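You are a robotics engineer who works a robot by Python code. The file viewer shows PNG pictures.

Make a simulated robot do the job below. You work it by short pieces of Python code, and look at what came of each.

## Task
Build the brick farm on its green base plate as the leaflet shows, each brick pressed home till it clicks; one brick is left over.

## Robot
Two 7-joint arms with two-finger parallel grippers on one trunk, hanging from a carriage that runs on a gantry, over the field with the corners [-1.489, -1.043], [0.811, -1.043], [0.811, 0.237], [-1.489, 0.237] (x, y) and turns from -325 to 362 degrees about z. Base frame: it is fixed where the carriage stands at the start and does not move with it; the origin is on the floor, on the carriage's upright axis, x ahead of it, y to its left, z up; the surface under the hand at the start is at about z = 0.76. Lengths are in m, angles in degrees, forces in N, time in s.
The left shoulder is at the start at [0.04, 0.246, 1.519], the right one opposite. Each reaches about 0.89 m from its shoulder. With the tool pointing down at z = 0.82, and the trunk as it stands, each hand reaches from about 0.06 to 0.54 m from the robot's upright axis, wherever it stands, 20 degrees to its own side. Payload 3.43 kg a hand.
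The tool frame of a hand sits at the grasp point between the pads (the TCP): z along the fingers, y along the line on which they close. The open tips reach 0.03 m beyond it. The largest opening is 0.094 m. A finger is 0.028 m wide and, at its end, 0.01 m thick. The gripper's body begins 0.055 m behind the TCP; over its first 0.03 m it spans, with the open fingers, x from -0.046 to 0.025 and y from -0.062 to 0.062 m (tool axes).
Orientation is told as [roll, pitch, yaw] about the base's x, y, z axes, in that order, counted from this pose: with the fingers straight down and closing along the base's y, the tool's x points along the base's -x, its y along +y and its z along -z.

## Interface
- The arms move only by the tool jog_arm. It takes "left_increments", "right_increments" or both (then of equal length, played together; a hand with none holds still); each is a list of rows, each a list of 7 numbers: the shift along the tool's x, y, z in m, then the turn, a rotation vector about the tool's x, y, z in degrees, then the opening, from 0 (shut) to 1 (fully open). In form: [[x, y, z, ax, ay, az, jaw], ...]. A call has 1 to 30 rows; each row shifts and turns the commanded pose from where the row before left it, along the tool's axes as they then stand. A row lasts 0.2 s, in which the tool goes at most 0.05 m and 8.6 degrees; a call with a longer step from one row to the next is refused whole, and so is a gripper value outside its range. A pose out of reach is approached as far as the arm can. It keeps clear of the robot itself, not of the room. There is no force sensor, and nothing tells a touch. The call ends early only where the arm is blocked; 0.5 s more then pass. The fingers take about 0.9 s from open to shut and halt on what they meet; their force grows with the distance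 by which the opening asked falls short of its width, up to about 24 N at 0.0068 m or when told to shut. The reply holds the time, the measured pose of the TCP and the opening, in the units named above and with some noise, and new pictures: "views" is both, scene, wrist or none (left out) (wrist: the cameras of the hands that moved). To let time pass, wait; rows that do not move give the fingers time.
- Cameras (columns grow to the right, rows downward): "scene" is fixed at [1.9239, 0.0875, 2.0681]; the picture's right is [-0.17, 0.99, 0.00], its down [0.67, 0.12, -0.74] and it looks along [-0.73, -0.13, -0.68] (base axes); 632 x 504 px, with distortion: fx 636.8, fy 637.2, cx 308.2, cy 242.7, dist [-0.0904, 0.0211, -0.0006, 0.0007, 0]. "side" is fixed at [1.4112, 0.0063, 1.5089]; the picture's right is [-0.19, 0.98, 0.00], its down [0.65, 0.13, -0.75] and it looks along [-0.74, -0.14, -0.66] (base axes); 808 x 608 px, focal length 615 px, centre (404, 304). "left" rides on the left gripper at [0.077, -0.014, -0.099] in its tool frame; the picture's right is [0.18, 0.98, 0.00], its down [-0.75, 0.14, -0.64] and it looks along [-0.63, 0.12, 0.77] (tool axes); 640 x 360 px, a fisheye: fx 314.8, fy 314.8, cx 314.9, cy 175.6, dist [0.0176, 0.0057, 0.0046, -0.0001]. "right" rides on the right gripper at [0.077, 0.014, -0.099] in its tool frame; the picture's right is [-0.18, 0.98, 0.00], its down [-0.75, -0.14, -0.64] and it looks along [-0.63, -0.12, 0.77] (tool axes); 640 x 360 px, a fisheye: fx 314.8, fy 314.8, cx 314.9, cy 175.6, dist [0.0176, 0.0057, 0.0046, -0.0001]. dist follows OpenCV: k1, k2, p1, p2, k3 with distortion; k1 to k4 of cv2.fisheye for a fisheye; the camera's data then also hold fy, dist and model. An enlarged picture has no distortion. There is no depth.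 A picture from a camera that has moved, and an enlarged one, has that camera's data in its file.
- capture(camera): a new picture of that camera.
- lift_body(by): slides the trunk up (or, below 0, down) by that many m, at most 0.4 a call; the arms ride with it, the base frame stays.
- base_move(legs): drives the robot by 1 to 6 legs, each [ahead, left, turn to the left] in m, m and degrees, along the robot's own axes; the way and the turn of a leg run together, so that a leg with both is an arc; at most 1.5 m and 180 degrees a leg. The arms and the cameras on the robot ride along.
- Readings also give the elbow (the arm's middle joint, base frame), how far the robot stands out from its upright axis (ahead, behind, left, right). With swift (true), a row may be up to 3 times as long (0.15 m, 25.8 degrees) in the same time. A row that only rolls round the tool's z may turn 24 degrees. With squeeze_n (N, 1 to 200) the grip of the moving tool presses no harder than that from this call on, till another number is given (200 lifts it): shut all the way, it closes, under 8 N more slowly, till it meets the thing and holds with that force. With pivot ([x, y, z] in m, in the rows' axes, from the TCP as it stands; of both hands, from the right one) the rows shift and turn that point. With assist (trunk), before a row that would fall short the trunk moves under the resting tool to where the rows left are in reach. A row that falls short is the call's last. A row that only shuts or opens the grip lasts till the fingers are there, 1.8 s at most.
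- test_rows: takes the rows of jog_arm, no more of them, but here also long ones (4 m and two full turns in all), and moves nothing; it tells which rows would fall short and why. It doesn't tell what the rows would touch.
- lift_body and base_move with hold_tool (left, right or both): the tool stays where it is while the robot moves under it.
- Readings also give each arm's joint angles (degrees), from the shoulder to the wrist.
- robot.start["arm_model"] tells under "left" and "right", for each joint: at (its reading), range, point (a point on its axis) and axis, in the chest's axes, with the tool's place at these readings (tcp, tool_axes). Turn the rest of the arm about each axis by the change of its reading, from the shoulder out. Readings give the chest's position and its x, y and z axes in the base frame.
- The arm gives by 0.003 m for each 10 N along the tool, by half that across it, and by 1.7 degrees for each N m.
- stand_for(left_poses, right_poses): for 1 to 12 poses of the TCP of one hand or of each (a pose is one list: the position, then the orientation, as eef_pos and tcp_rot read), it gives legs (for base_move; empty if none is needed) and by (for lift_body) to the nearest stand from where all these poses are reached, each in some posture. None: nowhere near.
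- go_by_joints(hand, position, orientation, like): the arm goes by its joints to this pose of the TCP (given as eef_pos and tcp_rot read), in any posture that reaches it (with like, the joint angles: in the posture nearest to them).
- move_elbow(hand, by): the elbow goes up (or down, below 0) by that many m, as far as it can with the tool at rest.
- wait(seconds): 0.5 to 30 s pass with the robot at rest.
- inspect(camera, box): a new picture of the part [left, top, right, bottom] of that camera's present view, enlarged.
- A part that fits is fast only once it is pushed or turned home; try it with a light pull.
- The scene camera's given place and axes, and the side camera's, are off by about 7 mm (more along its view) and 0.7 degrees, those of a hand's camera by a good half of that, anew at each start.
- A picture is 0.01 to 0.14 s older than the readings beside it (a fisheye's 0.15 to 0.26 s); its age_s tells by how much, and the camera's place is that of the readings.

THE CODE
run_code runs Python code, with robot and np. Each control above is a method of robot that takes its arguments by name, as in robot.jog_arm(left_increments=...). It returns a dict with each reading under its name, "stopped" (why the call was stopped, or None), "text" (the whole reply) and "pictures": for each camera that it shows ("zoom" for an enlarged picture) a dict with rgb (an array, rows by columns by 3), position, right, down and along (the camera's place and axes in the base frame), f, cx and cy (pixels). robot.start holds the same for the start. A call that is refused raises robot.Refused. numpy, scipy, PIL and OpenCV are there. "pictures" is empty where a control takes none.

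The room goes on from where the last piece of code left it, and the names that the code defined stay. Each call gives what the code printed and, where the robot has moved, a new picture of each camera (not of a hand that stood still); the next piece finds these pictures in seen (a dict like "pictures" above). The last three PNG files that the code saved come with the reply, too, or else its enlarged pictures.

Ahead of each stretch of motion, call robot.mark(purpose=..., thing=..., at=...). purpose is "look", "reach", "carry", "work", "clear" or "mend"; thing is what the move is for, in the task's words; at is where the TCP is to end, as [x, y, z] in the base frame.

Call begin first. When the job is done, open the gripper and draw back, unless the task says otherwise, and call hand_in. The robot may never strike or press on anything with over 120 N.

Request:
begin()

```text
The code runs in /workdir/runs/start0.
time_s: 0.0
left_eef_pos: [0.4961, 0.0472, 1.0897]
left_tcp_rot: [0.0, -0.1, 0.0]
left_width: 0.0936
left_joint angles: [18.5, -6.4, -25.3, 86.6, 8.1, -106.2, 18.2]
left_elbow: [0.1718, 0.1949, 1.21]
right_eef_pos: [0.5146, -0.4238, 1.0564]
right_tcp_rot: [0.0, -0.1, 0.0]
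right_width: 0.0938
right_joint angles: [18.9, 6.8, 19.9, 80.4, -1.5, -100.4, -19.4]
right_elbow: [0.1751, -0.2978, 1.2137]
trunk travel left (down, up): [-0.752, 0.029]
robot x, y, heading: [0.0013, 0.0002, 0.1]
stands out: [0.563, 0.094, 0.31, 0.486]
chest position: [0.0003, -0.0004, 1.52]
chest axes: [[1.0, 0.0, 0.0], [0.0, 1.0, 0.0], [0.0, 0.0, 1.0]]
at 0 s; pictures: scene, right, left, side
```

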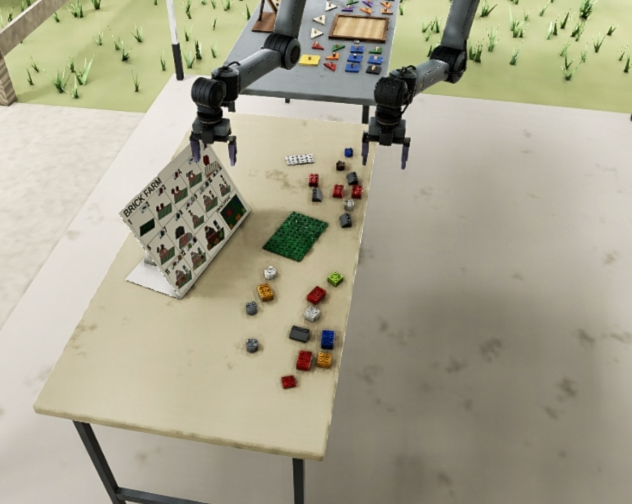

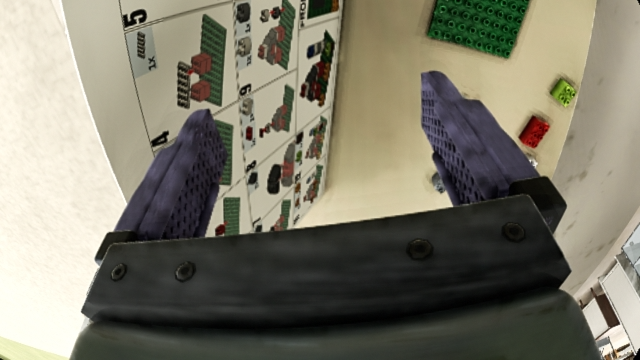

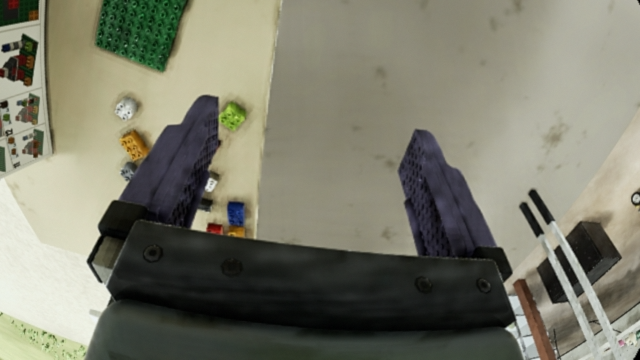

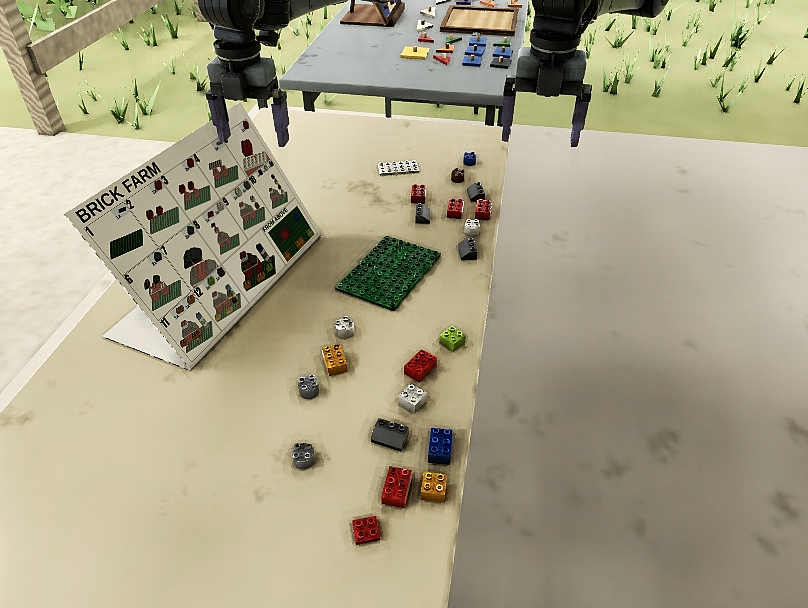

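```python
import numpy as np, cv2, os
from PIL import Image
print(robot.start.keys())
print(robot.start['text'])
print(robot.start['arm_model'])
for k,v in robot.start['pictures'].items():
    print(k, {a:(b if a!='rgb' else b.shape) for a,b in v.items()})
r=robot.inspect(camera='side', box=[60,90,330,380])
print(r['text'])
z=r['pictures']['zoom']
print({a:(b if a!='rgb' else b.shape) for a,b in z.items()})
```

```text
dict_keys(['stopped', 'text', 'time_s', 'left_eef_pos', 'left_tcp_rot', 'left_width', 'left_joint angles', 'left_elbow', 'right_eef_pos', 'right_tcp_rot', 'right_width', 'right_joint angles', 'right_elbow', 'trunk travel left (down, up)', 'robot x, y, heading', 'stands out', 'chest position', 'chest axes', 'pictures', 'arm_model'])
time_s: 0.0
left_eef_pos: [0.4961, 0.0472, 1.0897]
left_tcp_rot: [0.0, -0.1, 0.0]
left_width: 0.0936
left_joint angles: [18.5, -6.4, -25.3, 86.6, 8.1, -106.2, 18.2]
left_elbow: [0.1718, 0.1949, 1.21]
right_eef_pos: [0.5146, -0.4238, 1.0564]
right_tcp_rot: [0.0, -0.1, 0.0]
right_width: 0.0938
right_joint angles: [18.9, 6.8, 19.9, 80.4, -1.5, -100.4, -19.4]
right_elbow: [0.1751, -0.2978, 1.2137]
trunk travel left (down, up): [-0.752, 0.029]
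robot x, y, heading: [0.0013, 0.0002, 0.1]
stands out: [0.563, 0.094, 0.31, 0.486]
chest position: [0.0003, -0.0004, 1.52]
chest axes: [[1.0, 0.0, 0.0], [0.0, 1.0, 0.0], [0.0, 0.0, 1.0]]
{'left': {'at': [18.55, -6.45, -25.28, 86.59, 8.09, -106.22, 18.17], 'range': [[-66.0, 170.0], [-23.0, 147.0], [-147.0, 147.0], [2.0, 144.0], [-84.0, 84.0], [-115.0, 115.0], [-172.0, 172.0]], 'point': [[0.04, 0.1732, 0.0], [0.04, 0.2462, 0.0], [0.0721, 0.2348, -0.0957], [0.1734, 0.1949, -0.3087], [0.4249, 0.0704, -0.2605], [0.4962, 0.047, -0.2387], [0.4963, 0.047, -0.2937]], 'axis': [[0.0, -1.0, 0.0], [0.9481, 0.0, 0.3181], [-0.316, 0.1123, 0.9421], [-0.4371, -0.8985, -0.0396], [-0.2654, 0.0869, 0.9602], [-0.3118, -0.9502, -0.0002], [-0.0001, -0.0002, 1.0]], 'slides': [False, False, False, False, False, False, False], 'tcp': [0.4963, 0.047, -0.4287], 'tool_axes': [[-1.0, -0.0001, -0.0001], [-0.0001, 1.0, 0.0002], [0.0001, 0.0002, -1.0]]}, 'right': {'at': [18.88, 6.76, 19.87, 80.41, -1.54, -100.42, -19.43], 'range': [[-66.0, 170.0], [-23.0, 147.0], [-147.0, 147.0], [2.0, 144.0], [-84.0, 84.0], [-115.0, 115.0], [-172.0, 172.0]], 'point': [[0.04, -0.1732, 0.0], [0.04, -0.2462, 0.0], [0.0727, -0.2581, -0.0955], [0.1763, -0.2966, -0.3076], [0.4415, -0.3982, -0.2872], [0.514, -0.4238, -0.273], [0.514, -0.4238, -0.328]], 'axis': [[0.0, -1.0, 0.0], [-0.9462, 0.0, -0.3236], [0.3214, -0.1177, -0.9396], [-0.3574, -0.9339, -0.0052], [0.1708, -0.0599, -0.9835], [-0.3327, -0.943, -0.0004], [0.0002, 0.0003, -1.0]], 'slides': [False, False, False, False, False, False, False], 'tcp': [0.5141, -0.4238, -0.463], 'tool_axes': [[-1.0, 0.0, -0.0002], [0.0, 1.0, 0.0003], [0.0002, 0.0003, -1.0]]}}
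scene {'position': array([1.9239, 0.0875, 2.0681]), 'right': array([-0.1699,  0.9855,  0.    ]), 'down': array([ 0.667 ,  0.115 , -0.7361]), 'along': array([-0.7254, -0.1251, -0.6769]), 'f': 636.8, 'cx': 308.2, 'cy': 242.7, 'fy': 637.2, 'dist': array([-0.0904,  0.0211, -0.0006,  0.0007,  0.    ]), 'model': 'radial', 'age_s': 0.079, 'rgb': (504, 632, 3)}
right {'position': array([ 0.4369, -0.4095,  1.1564]), 'right': array([ 1.834e-01,  9.830e-01, -4.000e-04]), 'down': array([ 0.7527, -0.1402,  0.6431]), 'along': array([ 0.6322, -0.1183, -0.7657]), 'f': 314.8, 'cx': 314.9, 'cy': 175.6, 'fy': 314.8, 'dist': array([ 0.0176,  0.0057,  0.0046, -0.0001]), 'model': 'fisheye', 'age_s': 0.185, 'rgb': (360, 640, 3)}
left {'position': array([0.4189, 0.0313, 1.1906]), 'right': array([-0.185 ,  0.9828, -0.    ]), 'down': array([0.7526, 0.1417, 0.643 ]), 'along': array([ 0.6319,  0.1189, -0.7659]), 'f': 314.8, 'cx': 314.9, 'cy': 175.6, 'fy': 314.8, 'dist': array([ 0.0176,  0.0057,  0.0046, -0.0001]), 'model': 'fisheye', 'age_s': 0.173, 'rgb': (360, 640, 3)}
side {'position': array([1.4112, 0.0063, 1.5089]), 'right': array([-0.1923,  0.9813,  0.    ]), 'down': array([ 0.6476,  0.1269, -0.7513]), 'along': array([-0.7373, -0.1445, -0.6599]), 'f': 615.3, 'cx': 404.0, 'cy': 304.0, 'age_s': 0.112, 'rgb': (608, 808, 3)}
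2.10 times; it has an f, cx and cy of its own
{'position': array([1.4112, 0.0063, 1.5089]), 'right': array([-0.1923,  0.9813,  0.    ]), 'down': array([ 0.6476,  0.1269, -0.7513]), 'along': array([-0.7373, -0.1445, -0.6599]), 'f': 1290.0, 'cx': 842.2, 'cy': 448.7, 'age_s': 0.112, 'rgb': (608, 808, 3)}
at 0 s; pictures: 002_zoom.png
```

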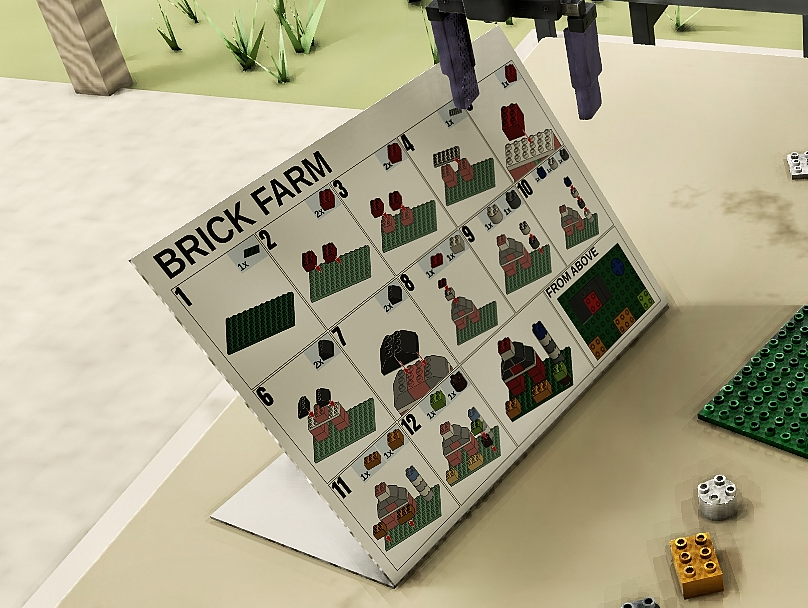

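```python
def ray(cam,u,v):
    uv=np.array([[u,v]],float)
    fy=cam.get('fy',cam['f'])
    K=np.array([[cam['f'],0,cam['cx']],[0,fy,cam['cy']],[0,0,1.]])
    if cam.get('model')=='fisheye':
        p=cv2.fisheye.undistortPoints(uv.reshape(1,1,2),K,np.array(cam['dist'],float)).ravel()
    elif cam.get('model')=='radial':
        p=cv2.undistortPoints(uv.reshape(1,1,2),K,np.array(cam['dist'],float)).ravel()
    else:
        p=np.array([(u-cam['cx'])/cam['f'],(v-cam['cy'])/fy])
    d=p[0]*np.array(cam['right'])+p[1]*np.array(cam['down'])+np.array(cam['along'])
    return np.array(cam['position']),d/np.linalg.norm(d)
def proj(cam,P):
    P=np.atleast_2d(np.array(P,float))-np.array(cam['position'])
    R=np.array([cam['right'],cam['down'],cam['along']])
    c=P@R.T
    fy=cam.get('fy',cam['f'])
    if cam.get('model')=='fisheye':
        r=np.hypot(c[:,0],c[:,1]); th=np.arctan2(r,c[:,2]); k=cam['dist']
        td=th*(1+k[0]*th**2+k[1]*th**4+k[2]*th**6+k[3]*th**8)
        x=c[:,0]/np.maximum(r,1e-12)*td; y=c[:,1]/np.maximum(r,1e-12)*td
    else:
        x=c[:,0]/c[:,2]; y=c[:,1]/c[:,2]
        if cam.get('model')=='radial':
            k1,k2,p1,p2,k3=cam['dist']; r2=x*x+y*y
            g=1+k1*r2+k2*r2*r2+k3*r2**3
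            x,y=x*g+2*p1*x*y+p2*(r2+2*x*x), y*g+p1*(r2+2*y*y)+2*p2*x*y
    return np.stack([cam['f']*x+cam['cx'],fy*y+cam['cy']],1)
def onz(cam,u,v,z):
    o,d=ray(cam,u,v); return o+d*(z-o[2])/d[2]
def save(name,im):
    Image.fromarray(np.clip(im,0,255).astype(np.uint8)).save(name)
S0=robot.start['pictures']
z0=z
def z2s(zc,pts,cam):
    pts=np.array(pts,float)
    return (pts-[zc['cx'],zc['cy']])/zc['f']*cam['f']+[cam['cx'],cam['cy']]
cs=z2s(z0,[[130,260],[499,27],[671,306],[394,587]],S0['side'])
print(cs)
tiles=[]
for y0 in [95,185,275]:
    for x0 in [55,180]:
        t=robot.inspect(camera='side',box=[x0,y0,x0+144,y0+104])['pictures']['zoom']; tiles.append(t)
print(tiles[0]['f'])
W,H=2100,1500
Hm=cv2.getPerspectiveTransform(np.float32([[0,0],[W,0],[W,H],[0,H]]),np.float32(cs))
gx,gy=np.meshgrid(np.arange(W),np.arange(H))
q=cv2.perspectiveTransform(np.stack([gx,gy],-1).astype(np.float32),Hm)
acc=np.zeros((H,W,3));wt=np.zeros((H,W))
for t in tiles:
    m=((q-[404,304])/S0['side']['f']*t['f']+[t['cx'],t['cy']]).astype(np.float32)
    ok=(m[...,0]>2)&(m[...,0]<805)&(m[...,1]>2)&(m[...,1]<605)
    im=cv2.remap(t['rgb'],m[...,0],m[...,1],cv2.INTER_CUBIC)
    acc+=im*ok[...,None];wt+=ok
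leaf=acc/np.maximum(wt,1)[...,None]
save('leaf.png',255*(np.clip(leaf/200,0,1))**0.75)
```

```text
[[ 64.29716279 213.99448837]
 [240.3015814  102.85890698]
 [322.3415814  235.9354186 ]
 [190.21902326 369.96588372]]
3452.4
at 0 s; pictures: none, as the robot has not moved
```

View /workdir/runs/start0/leaf.png

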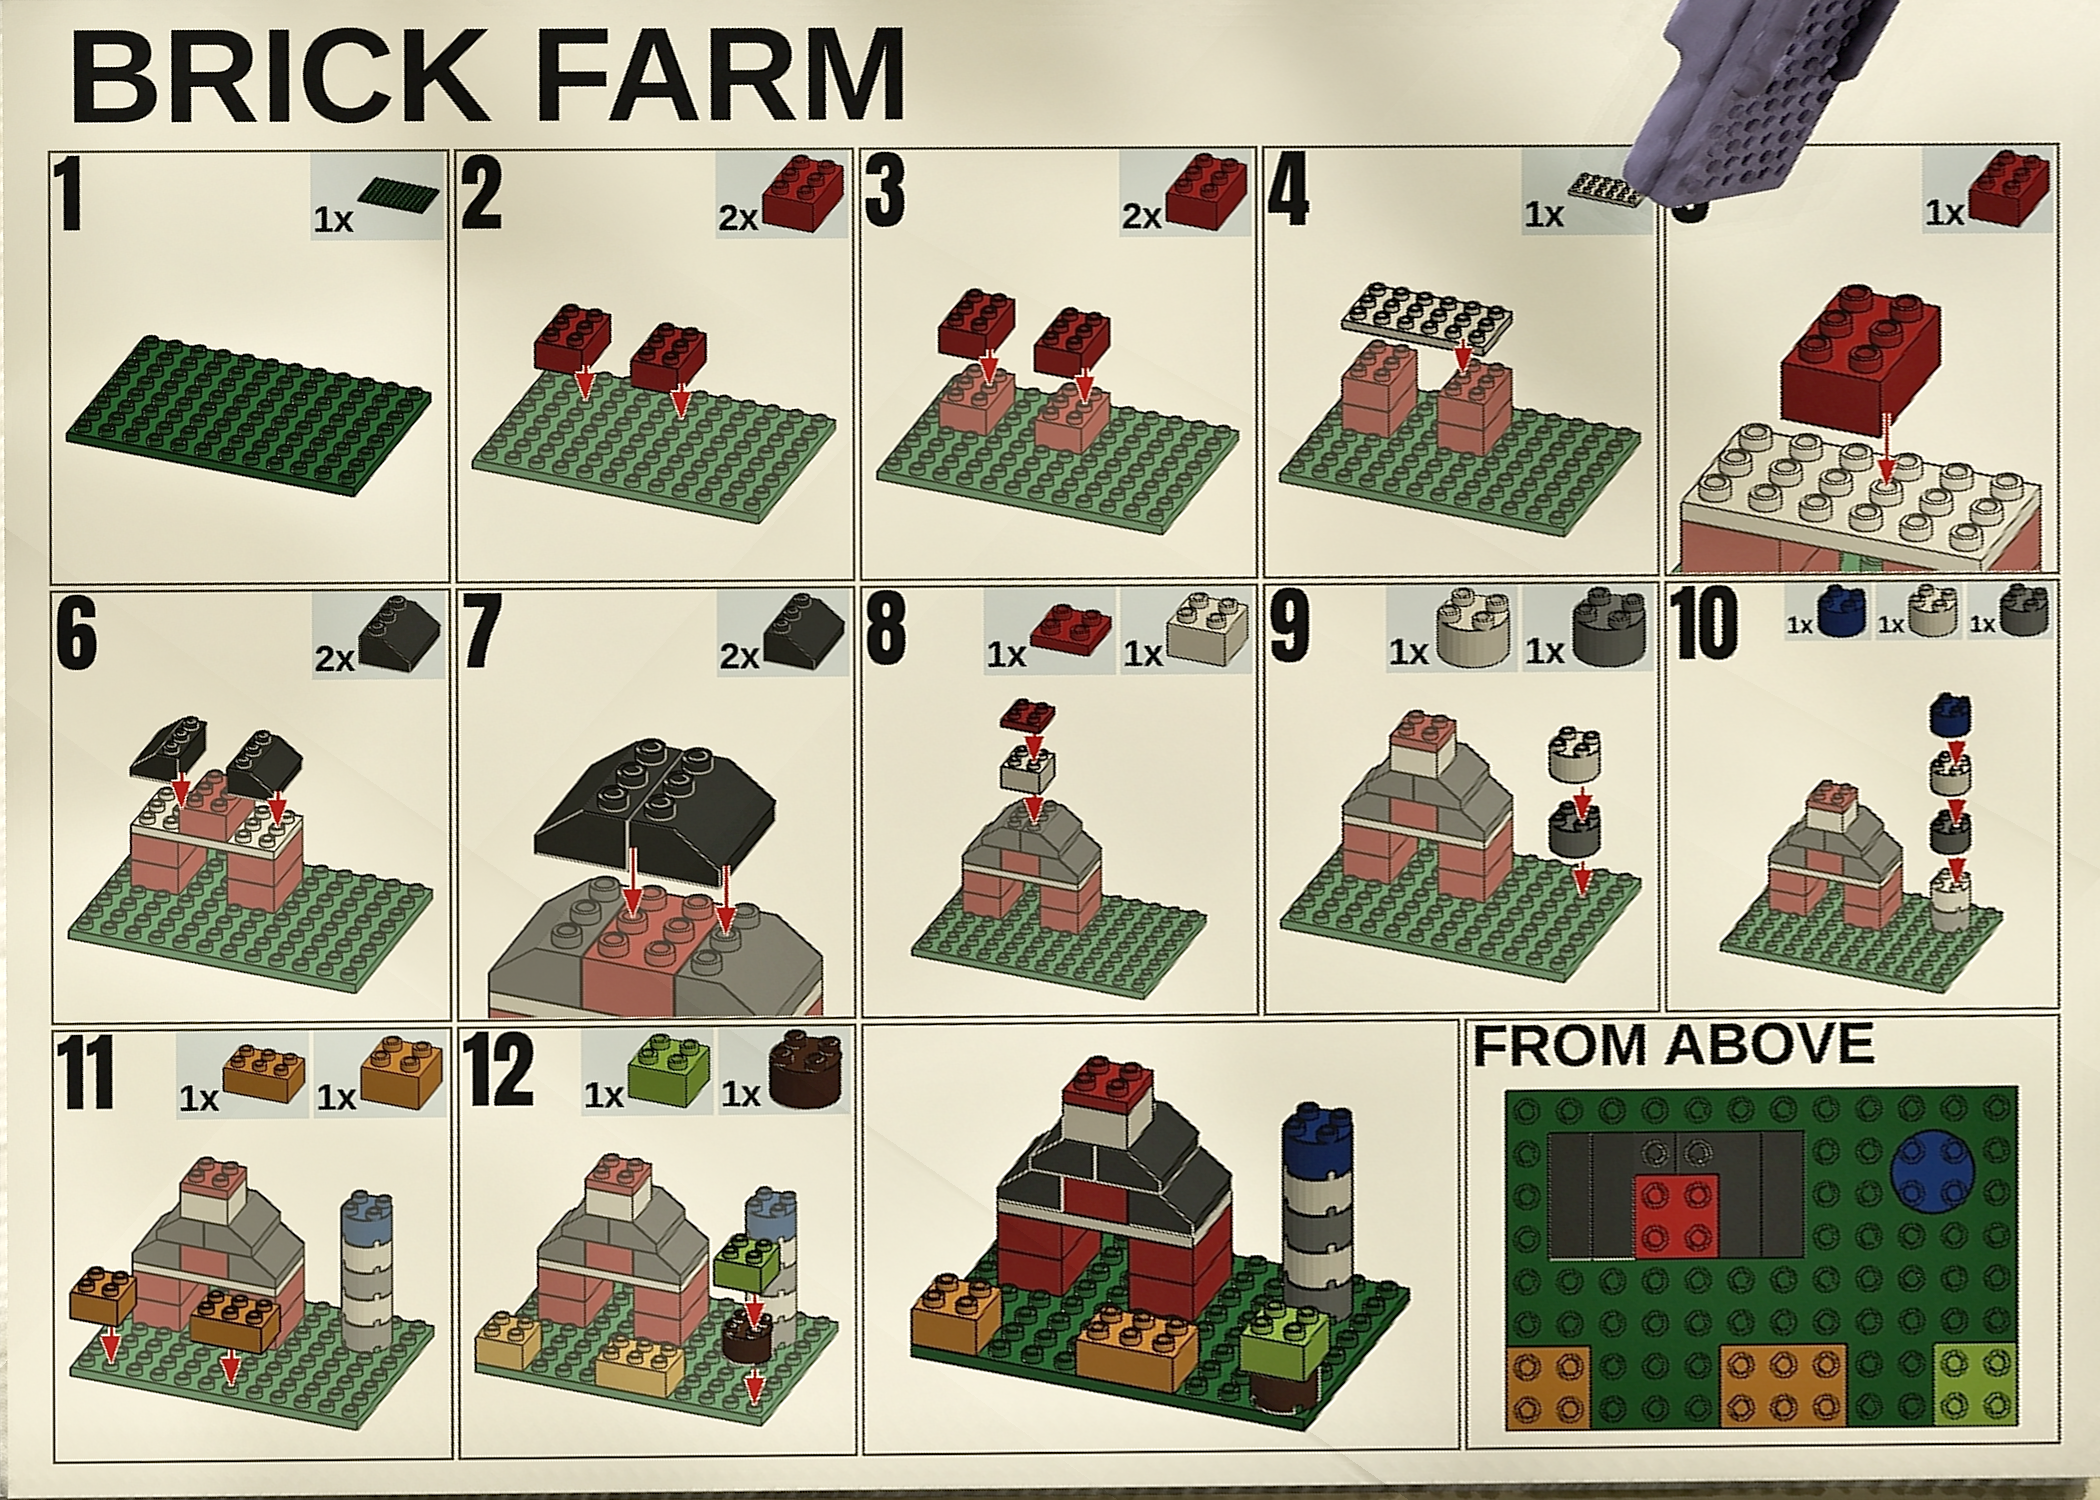

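```python
Zs={}
for n,b in {'far':[365,140,510,270],'plate':[320,225,455,325],'mid':[285,305,475,420],'near':[280,410,470,555]}.items():
    Zs[n]=robot.inspect(camera='side',box=b)['pictures']['zoom']; save(f'z_{n}.png',Zs[n]['rgb'])
```

```text
at 0 s; pictures: z_plate.png, z_mid.png, z_near.png
```

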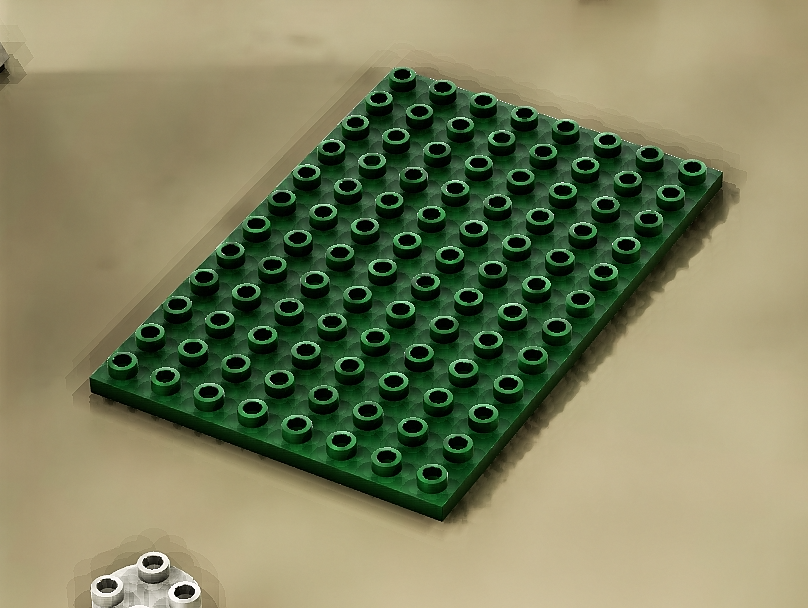

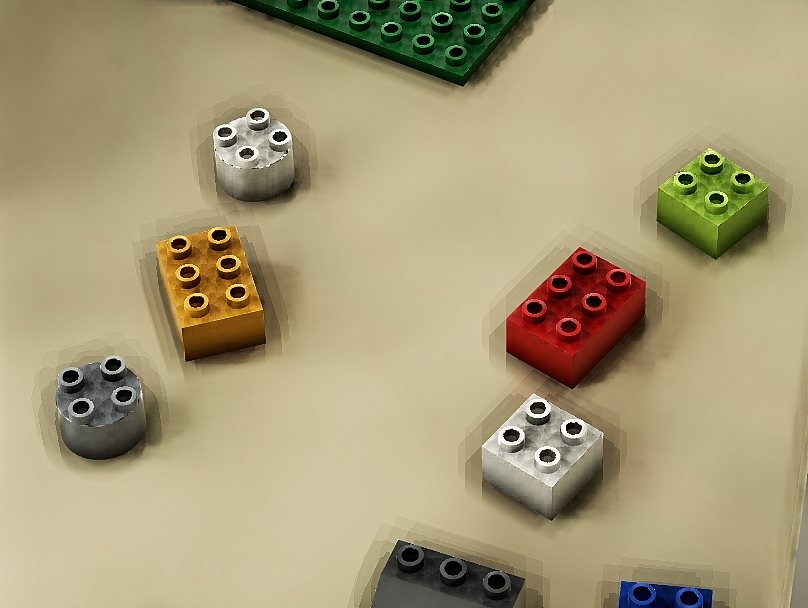

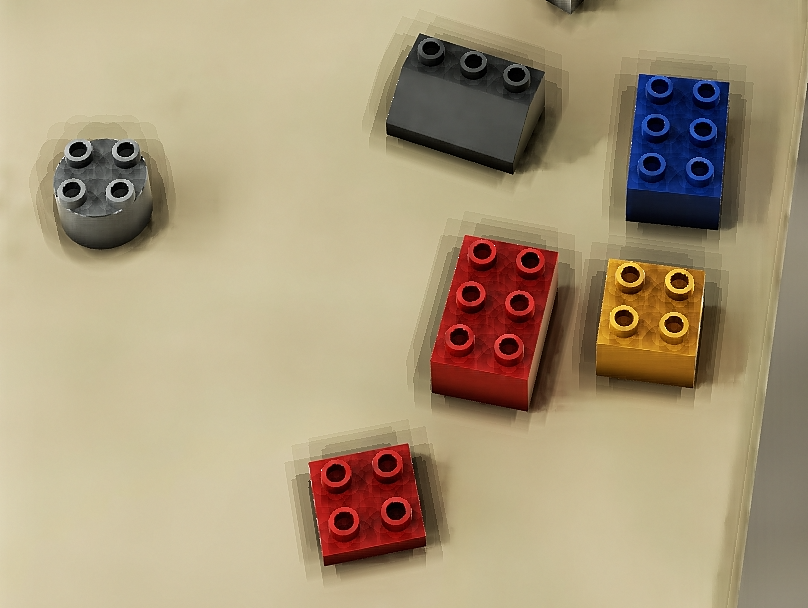

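View /workdir/runs/start0/z_far.png

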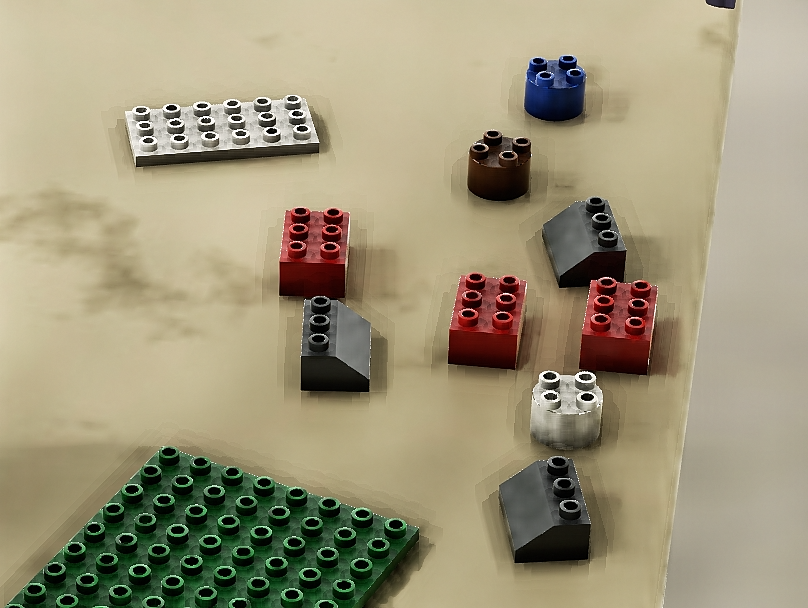

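```python
import pickle
from scipy.optimize import least_squares
from scipy.spatial.transform import Rotation as Rot
zp=Zs['plate']
for uv in [(402,74),(692,167),(432,474),(121,360)]:
    print(onz(zp,*uv,0.771))
r=robot.inspect(camera='scene',box=[245,195,345,275]); print(r['text']); Zs['splate']=r['pictures']['zoom']; save('a.png',Zs['splate']['rgb'])
r=robot.inspect(camera='side',box=[485,30,625,150]); Zs['lg']=r['pictures']['zoom']; save('b.png',Zs['lg']['rgb'])
r=robot.inspect(camera='side',box=[180,30,320,150]); Zs['rg']=r['pictures']['zoom']; save('c.png',Zs['rg']['rgb'])
for i in range(4):
    r=robot.capture(camera='left'); print(r['text']); print(r['pictures']['left']['position'], r['pictures']['left']['along'])
```

```text
[ 0.38525413 -0.23040353  0.771     ]
[ 0.41938427 -0.12331857  0.771     ]
[ 0.58926278 -0.17671884  0.771     ]
[ 0.55478244 -0.28413761  0.771     ]
6.29 times; it has an f, cx and cy of its own
taken
[0.4189 0.0313 1.1906] [ 0.6319  0.1189 -0.7659]
taken
[0.4189 0.0313 1.1906] [ 0.6319  0.1189 -0.7659]
taken
[0.4189 0.0313 1.1906] [ 0.6319  0.1189 -0.7659]
taken
[0.4189 0.0313 1.1906] [ 0.6319  0.1189 -0.7659]
at 0 s; pictures: a.png, b.png, c.png
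```

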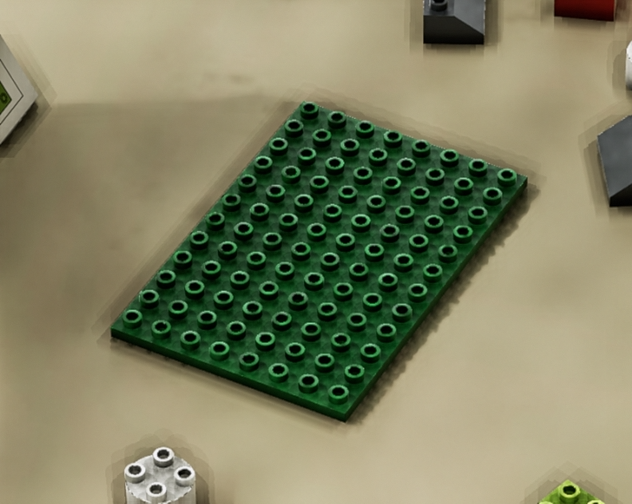

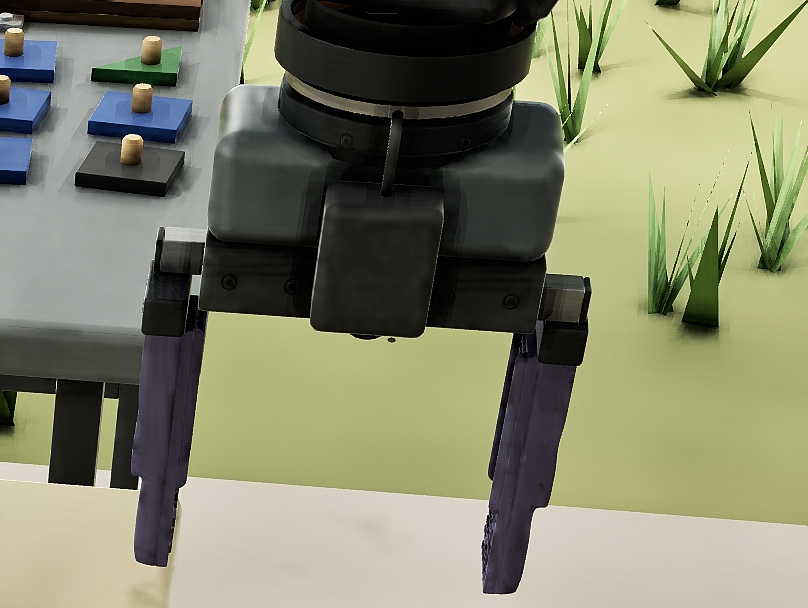

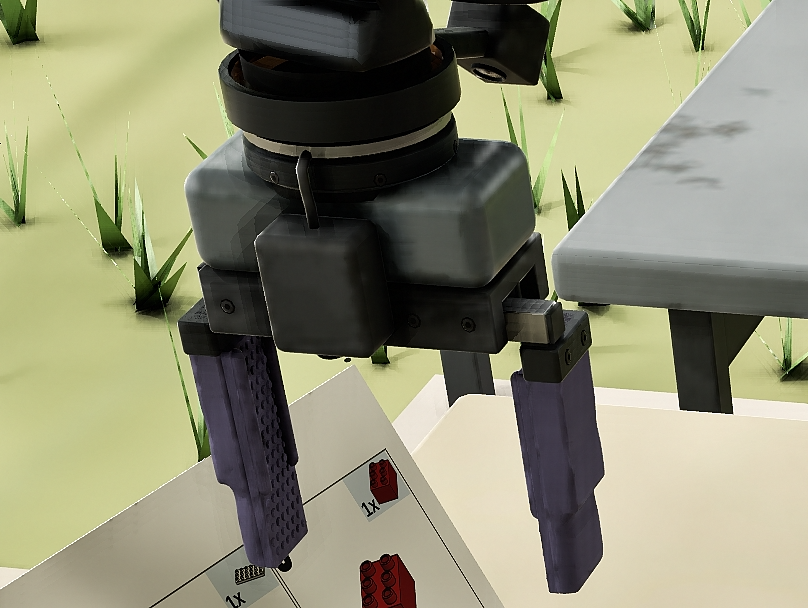

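```python
r=robot.inspect(camera='left',box=[110,70,310,240]); print(r['text']); a=r['pictures']['zoom']; save('a.png',a['rgb']); print({k:(b if k!='rgb' else b.shape) for k,b in a.items()})
r=robot.inspect(camera='left',box=[340,100,540,270]); print(r['text']); b=r['pictures']['zoom']; save('b.png',b['rgb'])
r=robot.inspect(camera='left',box=[80,0,220,80]); print(r['text']); c=r['pictures']['zoom']; save('c.png',c['rgb']); print({k:(b if k!='rgb' else b.shape) for k,b in c.items()})
```

```text
2.64 times; it has an f, cx and cy of its own
{'position': array([0.4189, 0.0313, 1.1906]), 'right': array([-0.185 ,  0.9828, -0.    ]), 'down': array([0.7526, 0.1417, 0.643 ]), 'along': array([ 0.6319,  0.1189, -0.7659]), 'f': 830.9, 'cx': 652.8, 'cy': 388.2, 'age_s': 0.173, 'rgb': (640, 640, 3)}
2.52 times; it has an f, cx and cy of its own
2.84 times; it has an f, cx and cy of its own
{'position': array([0.4189, 0.0313, 1.1906]), 'right': array([-0.185 ,  0.9828, -0.    ]), 'down': array([0.7526, 0.1417, 0.643 ]), 'along': array([ 0.6319,  0.1189, -0.7659]), 'f': 894.7, 'cx': 926.0, 'cy': 810.3, 'age_s': 0.173, 'rgb': (640, 640, 3)}
at 0 s; pictures: a.png, b.png, c.png
```

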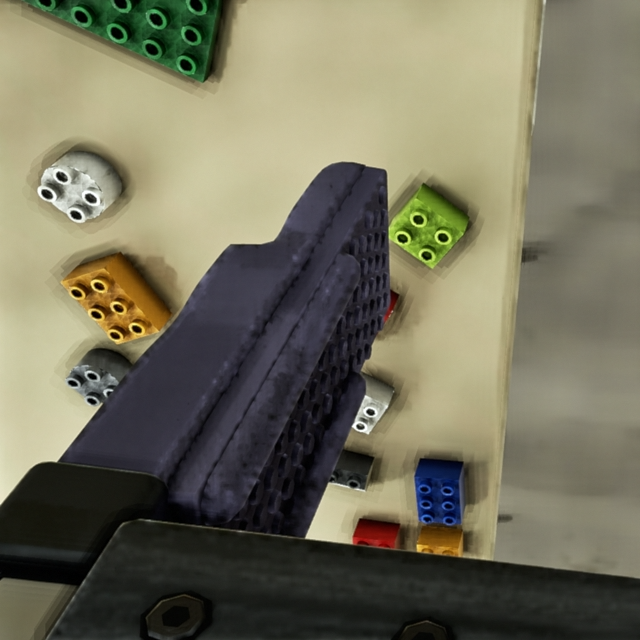

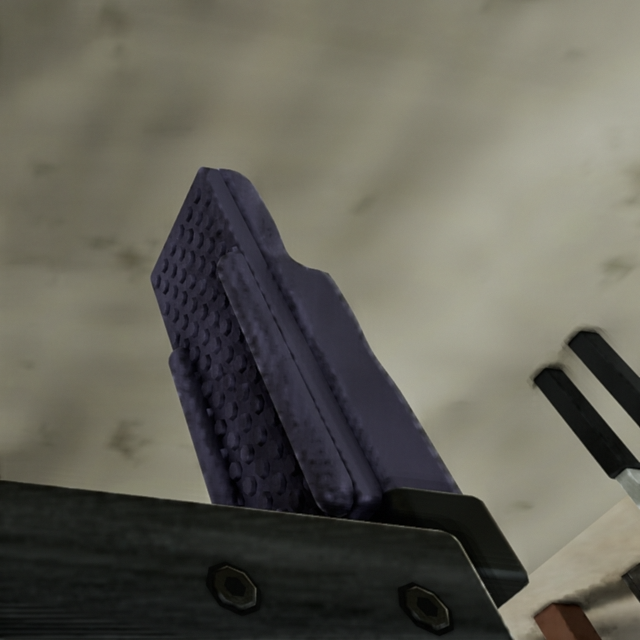

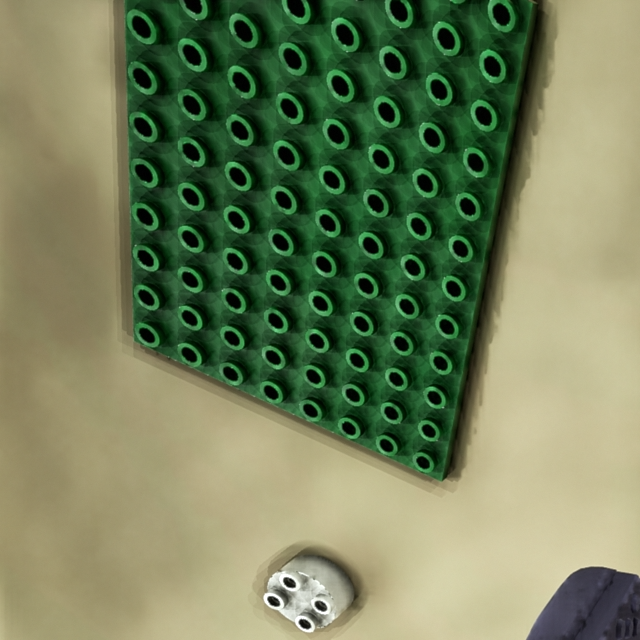

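```python
def Rz(a):
    a=np.radians(a); return np.array([[np.cos(a),-np.sin(a),0],[np.sin(a),np.cos(a),0],[0,0,1]])
def patch(cam,P,R=np.eye(3),half=0.008,res=0.0001):
    n=int(round(half/res)); g=np.arange(-n,n+1)*res
    X,Y=np.meshgrid(g,g)
    pts=np.array(P)+X.reshape(-1,1)*R[:,0]+Y.reshape(-1,1)*R[:,1]
    uv=proj(cam,pts).astype(np.float32).reshape(2*n+1,2*n+1,2)
    return cv2.remap(cam['rgb'],uv[...,0],uv[...,1],cv2.INTER_CUBIC),uv
c00=onz(zp,121,360,0.771); c011=onz(zp,402,74,0.771); c70=onz(zp,432,474,0.771)
ec=(c011-c00)/11; er=(c70-c00)/7
print(ec,er,np.degrees(np.arctan2(ec[1],ec[0])),np.degrees(np.arctan2(er[1],er[0])))
ims=[patch(zp,c00+ec*i+er*j)[0] for i,j in [(0,0),(1,1),(5,4),(11,7)]]
zn=Zs['near']
ims2=[patch(zn,onz(zn,u,v,0.7837))[0] for u,v in [(481,251),(630,274),(473,62),(78,150)]]
save('a.png',cv2.resize(np.vstack([np.hstack(ims),np.hstack(ims2)]),None,fx=2,fy=2))
```

```text
[-0.01541166  0.00488492  0.        ] [0.00492576 0.01534554 0.        ] 162.41334916646693 72.20389333263176
at 0 s; pictures: a.png
```

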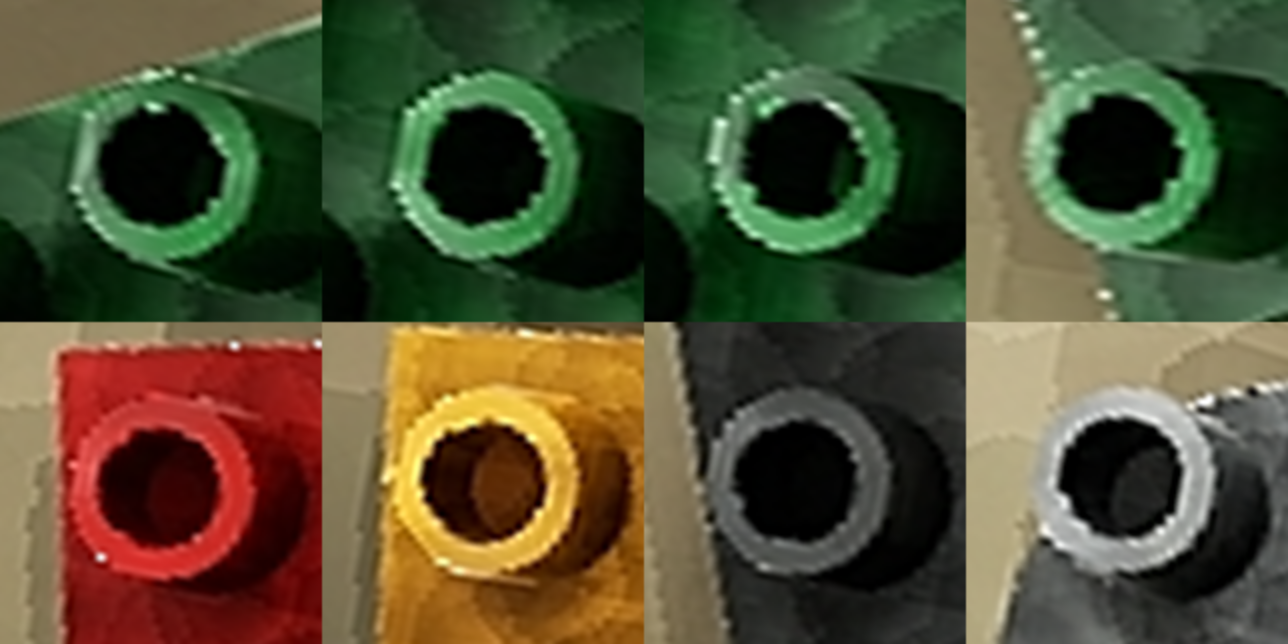

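```python
from scipy import ndimage as ndi
RES=0.0001
_g=np.arange(-45,46); _rr=np.hypot(*np.meshgrid(_g,_g))
_T=np.clip((_rr-31)/3,-1,1).astype(np.float32); _M=((_rr<43)&(_rr>15)).astype(np.float32)
_T=(_T-(_T*_M).sum()/_M.sum())*_M; _T/=np.sqrt((_T**2).sum())
def find_stud(cam,P,R=np.eye(3),search=0.003):
    half=0.0055+search
    H_,W_=cam['rgb'].shape[:2]
    d=np.array(P)-cam['position']
    if d@cam['along']<=0.02: return None
    c=proj(cam,P)[0]
    if not(0<c[0]<W_ and 0<c[1]<H_): return None
    im,uv=patch(cam,P,R,half)
    g=im.astype(np.float32).max(2); g=np.sqrt(g+4); g=cv2.GaussianBlur(g,(0,0),1.2)
    n=g.shape[0]//2
    num=cv2.matchTemplate(g,_T,cv2.TM_CCORR); s1=cv2.matchTemplate(g,_M,cv2.TM_CCORR); s2=cv2.matchTemplate(g*g,_M,cv2.TM_CCORR)
    sc=num/np.sqrt(np.maximum(s2-s1*s1/_M.sum(),0)+0.02*_M.sum())
    m=sc.shape[0]//2; gg=np.arange(sc.shape[0])-m
    sc[np.hypot(*np.meshgrid(gg,gg))>search/RES]=-1
    iy,ix=np.unravel_index(sc.argmax(),sc.shape); score=float(sc[iy,ix])
    cx,cy=ix+45.,iy+45.
    th=np.linspace(0,2*np.pi,60,endpoint=False); rs=np.arange(23,40,0.5)
    gl=cv2.GaussianBlur(im.astype(np.float32).max(2),(0,0),1.5)
    for it in range(2):
        pr=ndi.map_coordinates(gl,[cy+np.outer(np.sin(th),rs),cx+np.outer(np.cos(th),rs)],order=1,mode='nearest')
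        dp=np.gradient(pr,axis=1); k=dp.argmax(1)
        w=np.clip(dp,0,None)**2*(np.abs(np.arange(len(rs))[None]-k[:,None])<=6)
        re=(w*rs).sum(1)/(w.sum(1)+1e-9); ok=w.sum(1)>1e-6
        A=np.stack([np.cos(th),np.sin(th),np.ones_like(th)],1); ww=ok*1.0
        if ok.sum()<20: return None
        for _ in range(5):
            x=np.linalg.lstsq(A*ww[:,None],re*ww,rcond=None)[0]; e=re-A@x; ww=ok/np.sqrt(1+(e/1.5)**2)
        cx+=x[0]; cy+=x[1]
    Q=np.array(P)+(cx-n)*RES*R[:,0]+(cy-n)*RES*R[:,1]
    ring=proj(cam,Q+0.004*(np.outer(np.cos(th),R[:,0])+np.outer(np.sin(th),R[:,1])))
    if ring.min()<0 or ring[:,0].max()>W_-1 or ring[:,1].max()>H_-1: return None
    return dict(Q=Q,uv=proj(cam,Q)[0],score=score,rad=x[2]*RES,rms=float(np.median(np.abs(e[ok])))*RES)
def good(s,th=0.7): return s is not None and s['score']>th and 0.0027<s['rad']<0.0035 and s['rms']<0.00022
PIT=0.016
def grid(nx,ny): return np.array([[(i-(nx-1)/2)*PIT,(j-(ny-1)/2)*PIT,0] for i in range(nx) for j in range(ny)])
def fit2d(L,Q):
    L=np.array(L)[:,:2];Q=np.array(Q)[:,:2]; l=L-L.mean(0);q=Q-Q.mean(0)
    a=np.arctan2((l[:,0]*q[:,1]-l[:,1]*q[:,0]).sum(),(l*q).sum()); R=Rz(np.degrees(a))[:2,:2]
    t=Q.mean(0)-R@L.mean(0); s=((l@R.T)*q).sum()/(l*l).sum()
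    return t,np.degrees(a),s,np.sqrt((((L@R.T+t)-Q)**2).sum(1).mean())
def detect(cam,L,pos,yaw,search=0.003,R=None,th=0.7):
    R=Rz(yaw) if R is None else R; out=[]
    for i,l in enumerate(L):
        s=find_stud(cam,np.array(pos)+R@l,R,search)
        if good(s,th): s['i']=i; s['l']=l; out.append(s)
    return out
GP=grid(12,8)
pc=c00+ec*5.5+er*3.5
D=detect(zp,GP,pc,-17.7); print(len(D),fit2d([d['l'] for d in D],[d['Q'] for d in D]),np.mean([d['rad'] for d in D]),np.min([d['score'] for d in D]))
zs=Zs['splate']
cc=np.array([onz(zs,*uv,0.771) for uv in [(132,316),(310,107),(508,174),(338,392)]]); print(cc)
D2=detect(zs,GP,cc.mean(0),-17.7); print(len(D2),fit2d([d['l'] for d in D2],[d['Q'] for d in D2]),np.mean([d['rad'] for d in D2]))
```

```text
96 (array([ 0.48706894, -0.20361617]), np.float64(-17.551582033341028), np.float64(1.0078355362575988), np.float64(0.0005776115792804578)) 0.003020693576579149 0.8971438407897949
[[ 0.56622694 -0.2757656   0.771     ]
 [ 0.39933092 -0.22110598  0.771     ]
 [ 0.43350857 -0.11484967  0.771     ]
 [ 0.6008731  -0.1696459   0.771     ]]
96 (array([ 0.4997433 , -0.19571419]), np.float64(-17.993938617144877), np.float64(0.9956369788094568), np.float64(0.0003084793075134704)) 0.002888714646900835
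at 0 s; pictures: none, as the robot has not moved
```

```python
HB=0.0192; HP=0.0064; HS=0.0045; ZT=0.76
SL=np.array([[-0.008,-0.016,0],[-0.008,0,0],[-0.008,0.016,0]])
raw={
'wplate':('far','p63',[(141,111),(292,100),(302,130),(148,141)]),
'blueR':('far','rnd',[(537,62),(567,60),(575,73),(544,76)]),
'brownR':('far','rnd',[(492,135),(521,143),(508,156),(479,149)]),
'redA':('far','b23',[(300,212),(333,213),(330,248),(297,247)]),
'redB':('far','b23',[(476,279),(509,281),(502,318),(468,315)]),
'redC':('far','b23',[(606,283),(640,286),(635,323),(600,320)]),
'slA':('far','slp',[(595,203),(608,236)]),
'slB':('far','slp',[(318,340),(320,301)]),
'slC':('far','slp',[(557,463),(570,506)]),
'whiteRA':('far','rnd',[(549,377),(585,378),(587,398),(550,398)]),
'whiteRB':('mid','rnd',[(258,116),(279,138),(247,153),(224,132)]),
'or23':('mid','b23',[(178,244),(219,235),(237,292),(196,302)]),
'greyRA':('mid','rnd',[(70,376),(112,365),(123,396),(80,408)]),
'lime':('mid','b22',[(711,159),(742,178),(716,199),(685,179)]),
'redD':('mid','b23',[(584,260),(618,277),(568,327),(534,307)]),
'white22':('mid','b22',[(538,409),(573,429),(547,456),(511,436)]),
'greyRB':('near','rnd',[(78,150),(125,150),(120,190),(71,190)]),
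'slD':('near','slp',[(430,50),(516,75)]),
'blue23':('near','b23',[(659,87),(706,92),(699,168),(651,164)]),
'redE':('near','b23',[(481,251),(530,260),(509,346),(459,337)]),
'or22':('near','b22',[(630,274),(679,281),(674,325),(624,318)]),
'rplate':('near','p22',[(336,473),(387,463),(396,511),(343,521)])}
KIND={'p63':dict(L=grid(6,3),h=HP,n=(6,3)),'p22':dict(L=grid(2,2),h=HP,n=(2,2)),'rnd':dict(L=grid(2,2),h=HB,n=(2,2)),'b22':dict(L=grid(2,2),h=HB,n=(2,2)),'b23':dict(L=grid(2,3),h=HB,n=(2,3)),'slp':dict(L=SL,h=HB,n=(2,3)),'base':dict(L=GP,h=HP,n=(12,8))}
OB={}
for n,(zn_,k,px) in raw.items():
    zt=ZT+KIND[k]['h']+HS
    Q=np.array([onz(Zs[zn_],u,v,zt) for u,v in px]); d=Q[1]-Q[0]; a=np.degrees(np.arctan2(d[1],d[0]))
    if k=='slp': a-=90; c=Q.mean(0)+Rz(a)@[0.008,0,0]
    else: c=Q.mean(0)
    D=detect(Zs[zn_],KIND[k]['L'],c,a)
    t,a2,s,e=fit2d([d['l'] for d in D],[d['Q'] for d in D])
    OB[n]=dict(kind=k,pos=np.array([t[0],t[1],zt]),yaw=a2)
    print(n,len(D),np.round(t,4),round(a2,1),round(s,3),round(e*1000,2))
OB['base']=dict(kind='base',pos=np.array([0.48707,-0.20362,ZT+HP+HS]),yaw=-17.55)
```

```text
wplate 18 [ 0.0858 -0.2675] 109.8 1.009 0.32
blueR 4 [ 0.0192 -0.1001] 110.1 1.013 0.17
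brownR 4 [ 0.1068 -0.1187] 72.8 1.009 0.15
redA 6 [ 0.2061 -0.1965] 97.1 1.011 0.21
redB 6 [ 0.2508 -0.1057] 91.8 1.007 0.13
redC 6 [ 0.2434 -0.0444] 90.8 1.013 0.22
slA 3 [ 0.1711 -0.0687] -73.5 1.012 0.17
slB 3 [ 0.2844 -0.1724] 98.3 1.01 0.14
slC 3 [ 0.3953 -0.0621] -74.3 1.011 0.16
whiteRA 4 [ 0.3187 -0.0609] 98.6 1.013 0.18
whiteRB 4 [ 0.6684 -0.2445] 49.3 1.004 0.09
or23 6 [ 0.7444 -0.2414] 118.5 1.001 0.04
greyRA 4 [ 0.8103 -0.2647] 121.7 1.005 0.07
lime 4 [ 0.6581 -0.0569] 57.2 1.005 0.07
redD 6 [ 0.7299 -0.1   ] 64.0 1.006 0.11
white22 4 [ 0.8004 -0.1001] 64.4 1.003 0.07
greyRB 4 [ 0.9344 -0.2331] 100.9 1.004 0.05
slD 3 [ 0.8741 -0.1205] -9.7 1.001 0.03
blue23 6 [ 0.8798 -0.0447] 94.2 1.005 0.09
redE 6 [ 0.957  -0.0928] 88.8 1.004 0.08
or22 4 [ 0.9478 -0.0434] 92.5 1.003 0.06
rplate 4 [ 1.0231 -0.1199] 112.9 1.002 0.04
at 0 s; pictures: none, as the robot has not moved
```

```python
CAL={k:np.zeros(6) for k in ['side','scene','left','right']}
def camR(c): 
    R=np.array([c['right'],c['down'],c['along']],float).T
    U,_,Vt=np.linalg.svd(R); return U@Vt
def corr(c,name,p=None):
    p=CAL[name] if p is None else p
    R=camR(c); R2=R@Rot.from_rotvec(p[3:]).as_matrix()
    d=dict(c); d['position']=np.array(c['position'])+R@p[:3]; d['right'],d['down'],d['along']=R2.T; return d
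FULL={}
def cap(name):
    FULL[name]=robot.capture(camera=name)['pictures'][name]; return FULL[name]
def zoom_at(name,P,size=0.04,minpx=None):
    c=corr(FULL[name],name); H_,W_=c['rgb'].shape[:2]
    uv=proj(c,P)[0]; dist=np.linalg.norm(np.array(P)-c['position'])
    h=size/dist*c['f']
    hw,hh={'side':(67,50),'scene':(52,42)}.get(name,(40,40))
    hw=max(hw,h);hh=max(hh,h)
    b=[max(0,uv[0]-hw),max(0,uv[1]-hh),min(W_,uv[0]+hw),min(H_,uv[1]+hh)]
    if b[2]-b[0]<20 or b[3]-b[1]<20: return None
    return robot.inspect(camera=name,box=[int(round(x)) for x in b])['pictures']['zoom']
def norm(z,uv): return np.array([(uv[0]-z['cx'])/z['f'],(uv[1]-z['cy'])/z.get('fy',z['f'])])
def detect2(zc,L,pos,yaw,big=0.007,th=0.7):
    # coarse common shift first, then a fine search
    D=detect(zc,L,pos,yaw,big,th=th)
    if len(D)<1: return []
    sh=np.array([d['Q']-(np.array(pos)+Rz(yaw)@d['l']) for d in D])
    k=np.argmax([(np.linalg.norm(sh-s,axis=1)<0.002).sum() for s in sh]); s=np.median(sh[np.linalg.norm(sh-sh[k],axis=1)<0.002],0)
    return detect(zc,L,np.array(pos)+s,yaw,0.0025,th=th)
OBS=[]  # dict(cam,view,obj,C,R,L,xy)
def add_obs(name,view,obj,z,D):
    if len(D): OBS.append(dict(cam=name,view=view,obj=obj,C=np.array(z['position']),R=camR(z),L=np.array([d['l'] for d in D]),xy=np.array([norm(z,d['uv']) for d in D])))
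for nme in CAL: cap(nme)
sh_scene=np.array([0.0127,0.0079,0])
for n,o in OB.items():
    L=KIND[o['kind']]['L']; sz=0.11 if n=='base' else 0.05
    z=zoom_at('side',o['pos'],sz); D=detect2(z,L,o['pos'],o['yaw'],0.003); add_obs('side',0,n,z,D)
    z=zoom_at('scene',o['pos']+sh_scene,sz); D2=detect2(z,L,o['pos']+sh_scene,o['yaw'],0.0075); add_obs('scene',0,n,z,D2)
    print(n,len(D),len(D2),np.round(np.mean([d['Q']-o['pos']-Rz(o['yaw'])@d['l'] for d in D2],0)*1000,1) if D2 else None)
save('a.png',np.zeros((4,4,3)))
```

```text
wplate 18 13 [18.8 10.8  0. ]
blueR 4 2 [7.  4.3 0. ]
brownR 4 4 [19.9  9.4  0. ]
redA 6 6 [17.6  9.7  0. ]
redB 6 6 [17.6  8.6  0. ]
redC 6 6 [18.3  8.1  0. ]
slA 3 3 [19.2  8.4  0. ]
slB 3 3 [16.2  8.9  0. ]
slC 3 3 [15.5  7.4  0. ]
whiteRA 4 4 [16.6  7.7  0. ]
whiteRB 4 4 [10.2  7.   0. ]
or23 6 6 [9.4 6.6 0. ]
greyRA 4 4 [8.7 6.1 0. ]
lime 4 4 [11.7  6.   0. ]
redD 6 6 [10.5  5.9  0. ]
white22 4 4 [9.8 5.6 0. ]
greyRB 4 4 [7.8 5.3 0. ]
slD 3 3 [9.1 5.2 0. ]
blue23 6 6 [9.5 4.9 0. ]
redE 6 6 [8.5 4.8 0. ]
or22 4 4 [8.8 4.5 0. ]
rplate 4 4 [7.8 4.4 0. ]
base 96 96 [12.6  7.8  0. ]
at 0 s; pictures: none, as the robot has not moved
```

```python
OBS=[o for o in OBS if not(o['cam']=='scene' and o['obj']=='blueR')]
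o=OB['blueR']; z=zoom_at('scene',o['pos']+[0.021,0.01,0],0.05); D=detect2(z,KIND['rnd']['L'],o['pos']+[0.021,0.01,0],o['yaw'],0.004); add_obs('scene',0,'blueR',z,D); print(len(D))
def draw(z,pts,col=(255,0,255),r=2,im=None):
    im=z['rgb'].copy() if im is None else im
    for u,v in proj(z,pts):
        if abs(u)<5000 and abs(v)<5000: cv2.circle(im,(int(round(u*16)),int(round(v*16))),r*16,col,-1,cv2.LINE_AA,4)
    return im
def studs(n):
    o=OB[n]; return o['pos']+KIND[o['kind']]['L']@Rz(o['yaw']).T
allst=np.vstack([studs(n) for n in OB])
zl=robot.inspect(camera='left',box=[80,0,260,180])['pictures']['zoom']; zr=robot.inspect(camera='right',box=[410,0,590,180])['pictures']['zoom']
save('a.png',np.hstack([draw(zl,allst),draw(zr,allst)]))
```

```text
4
at 0 s; pictures: a.png
```

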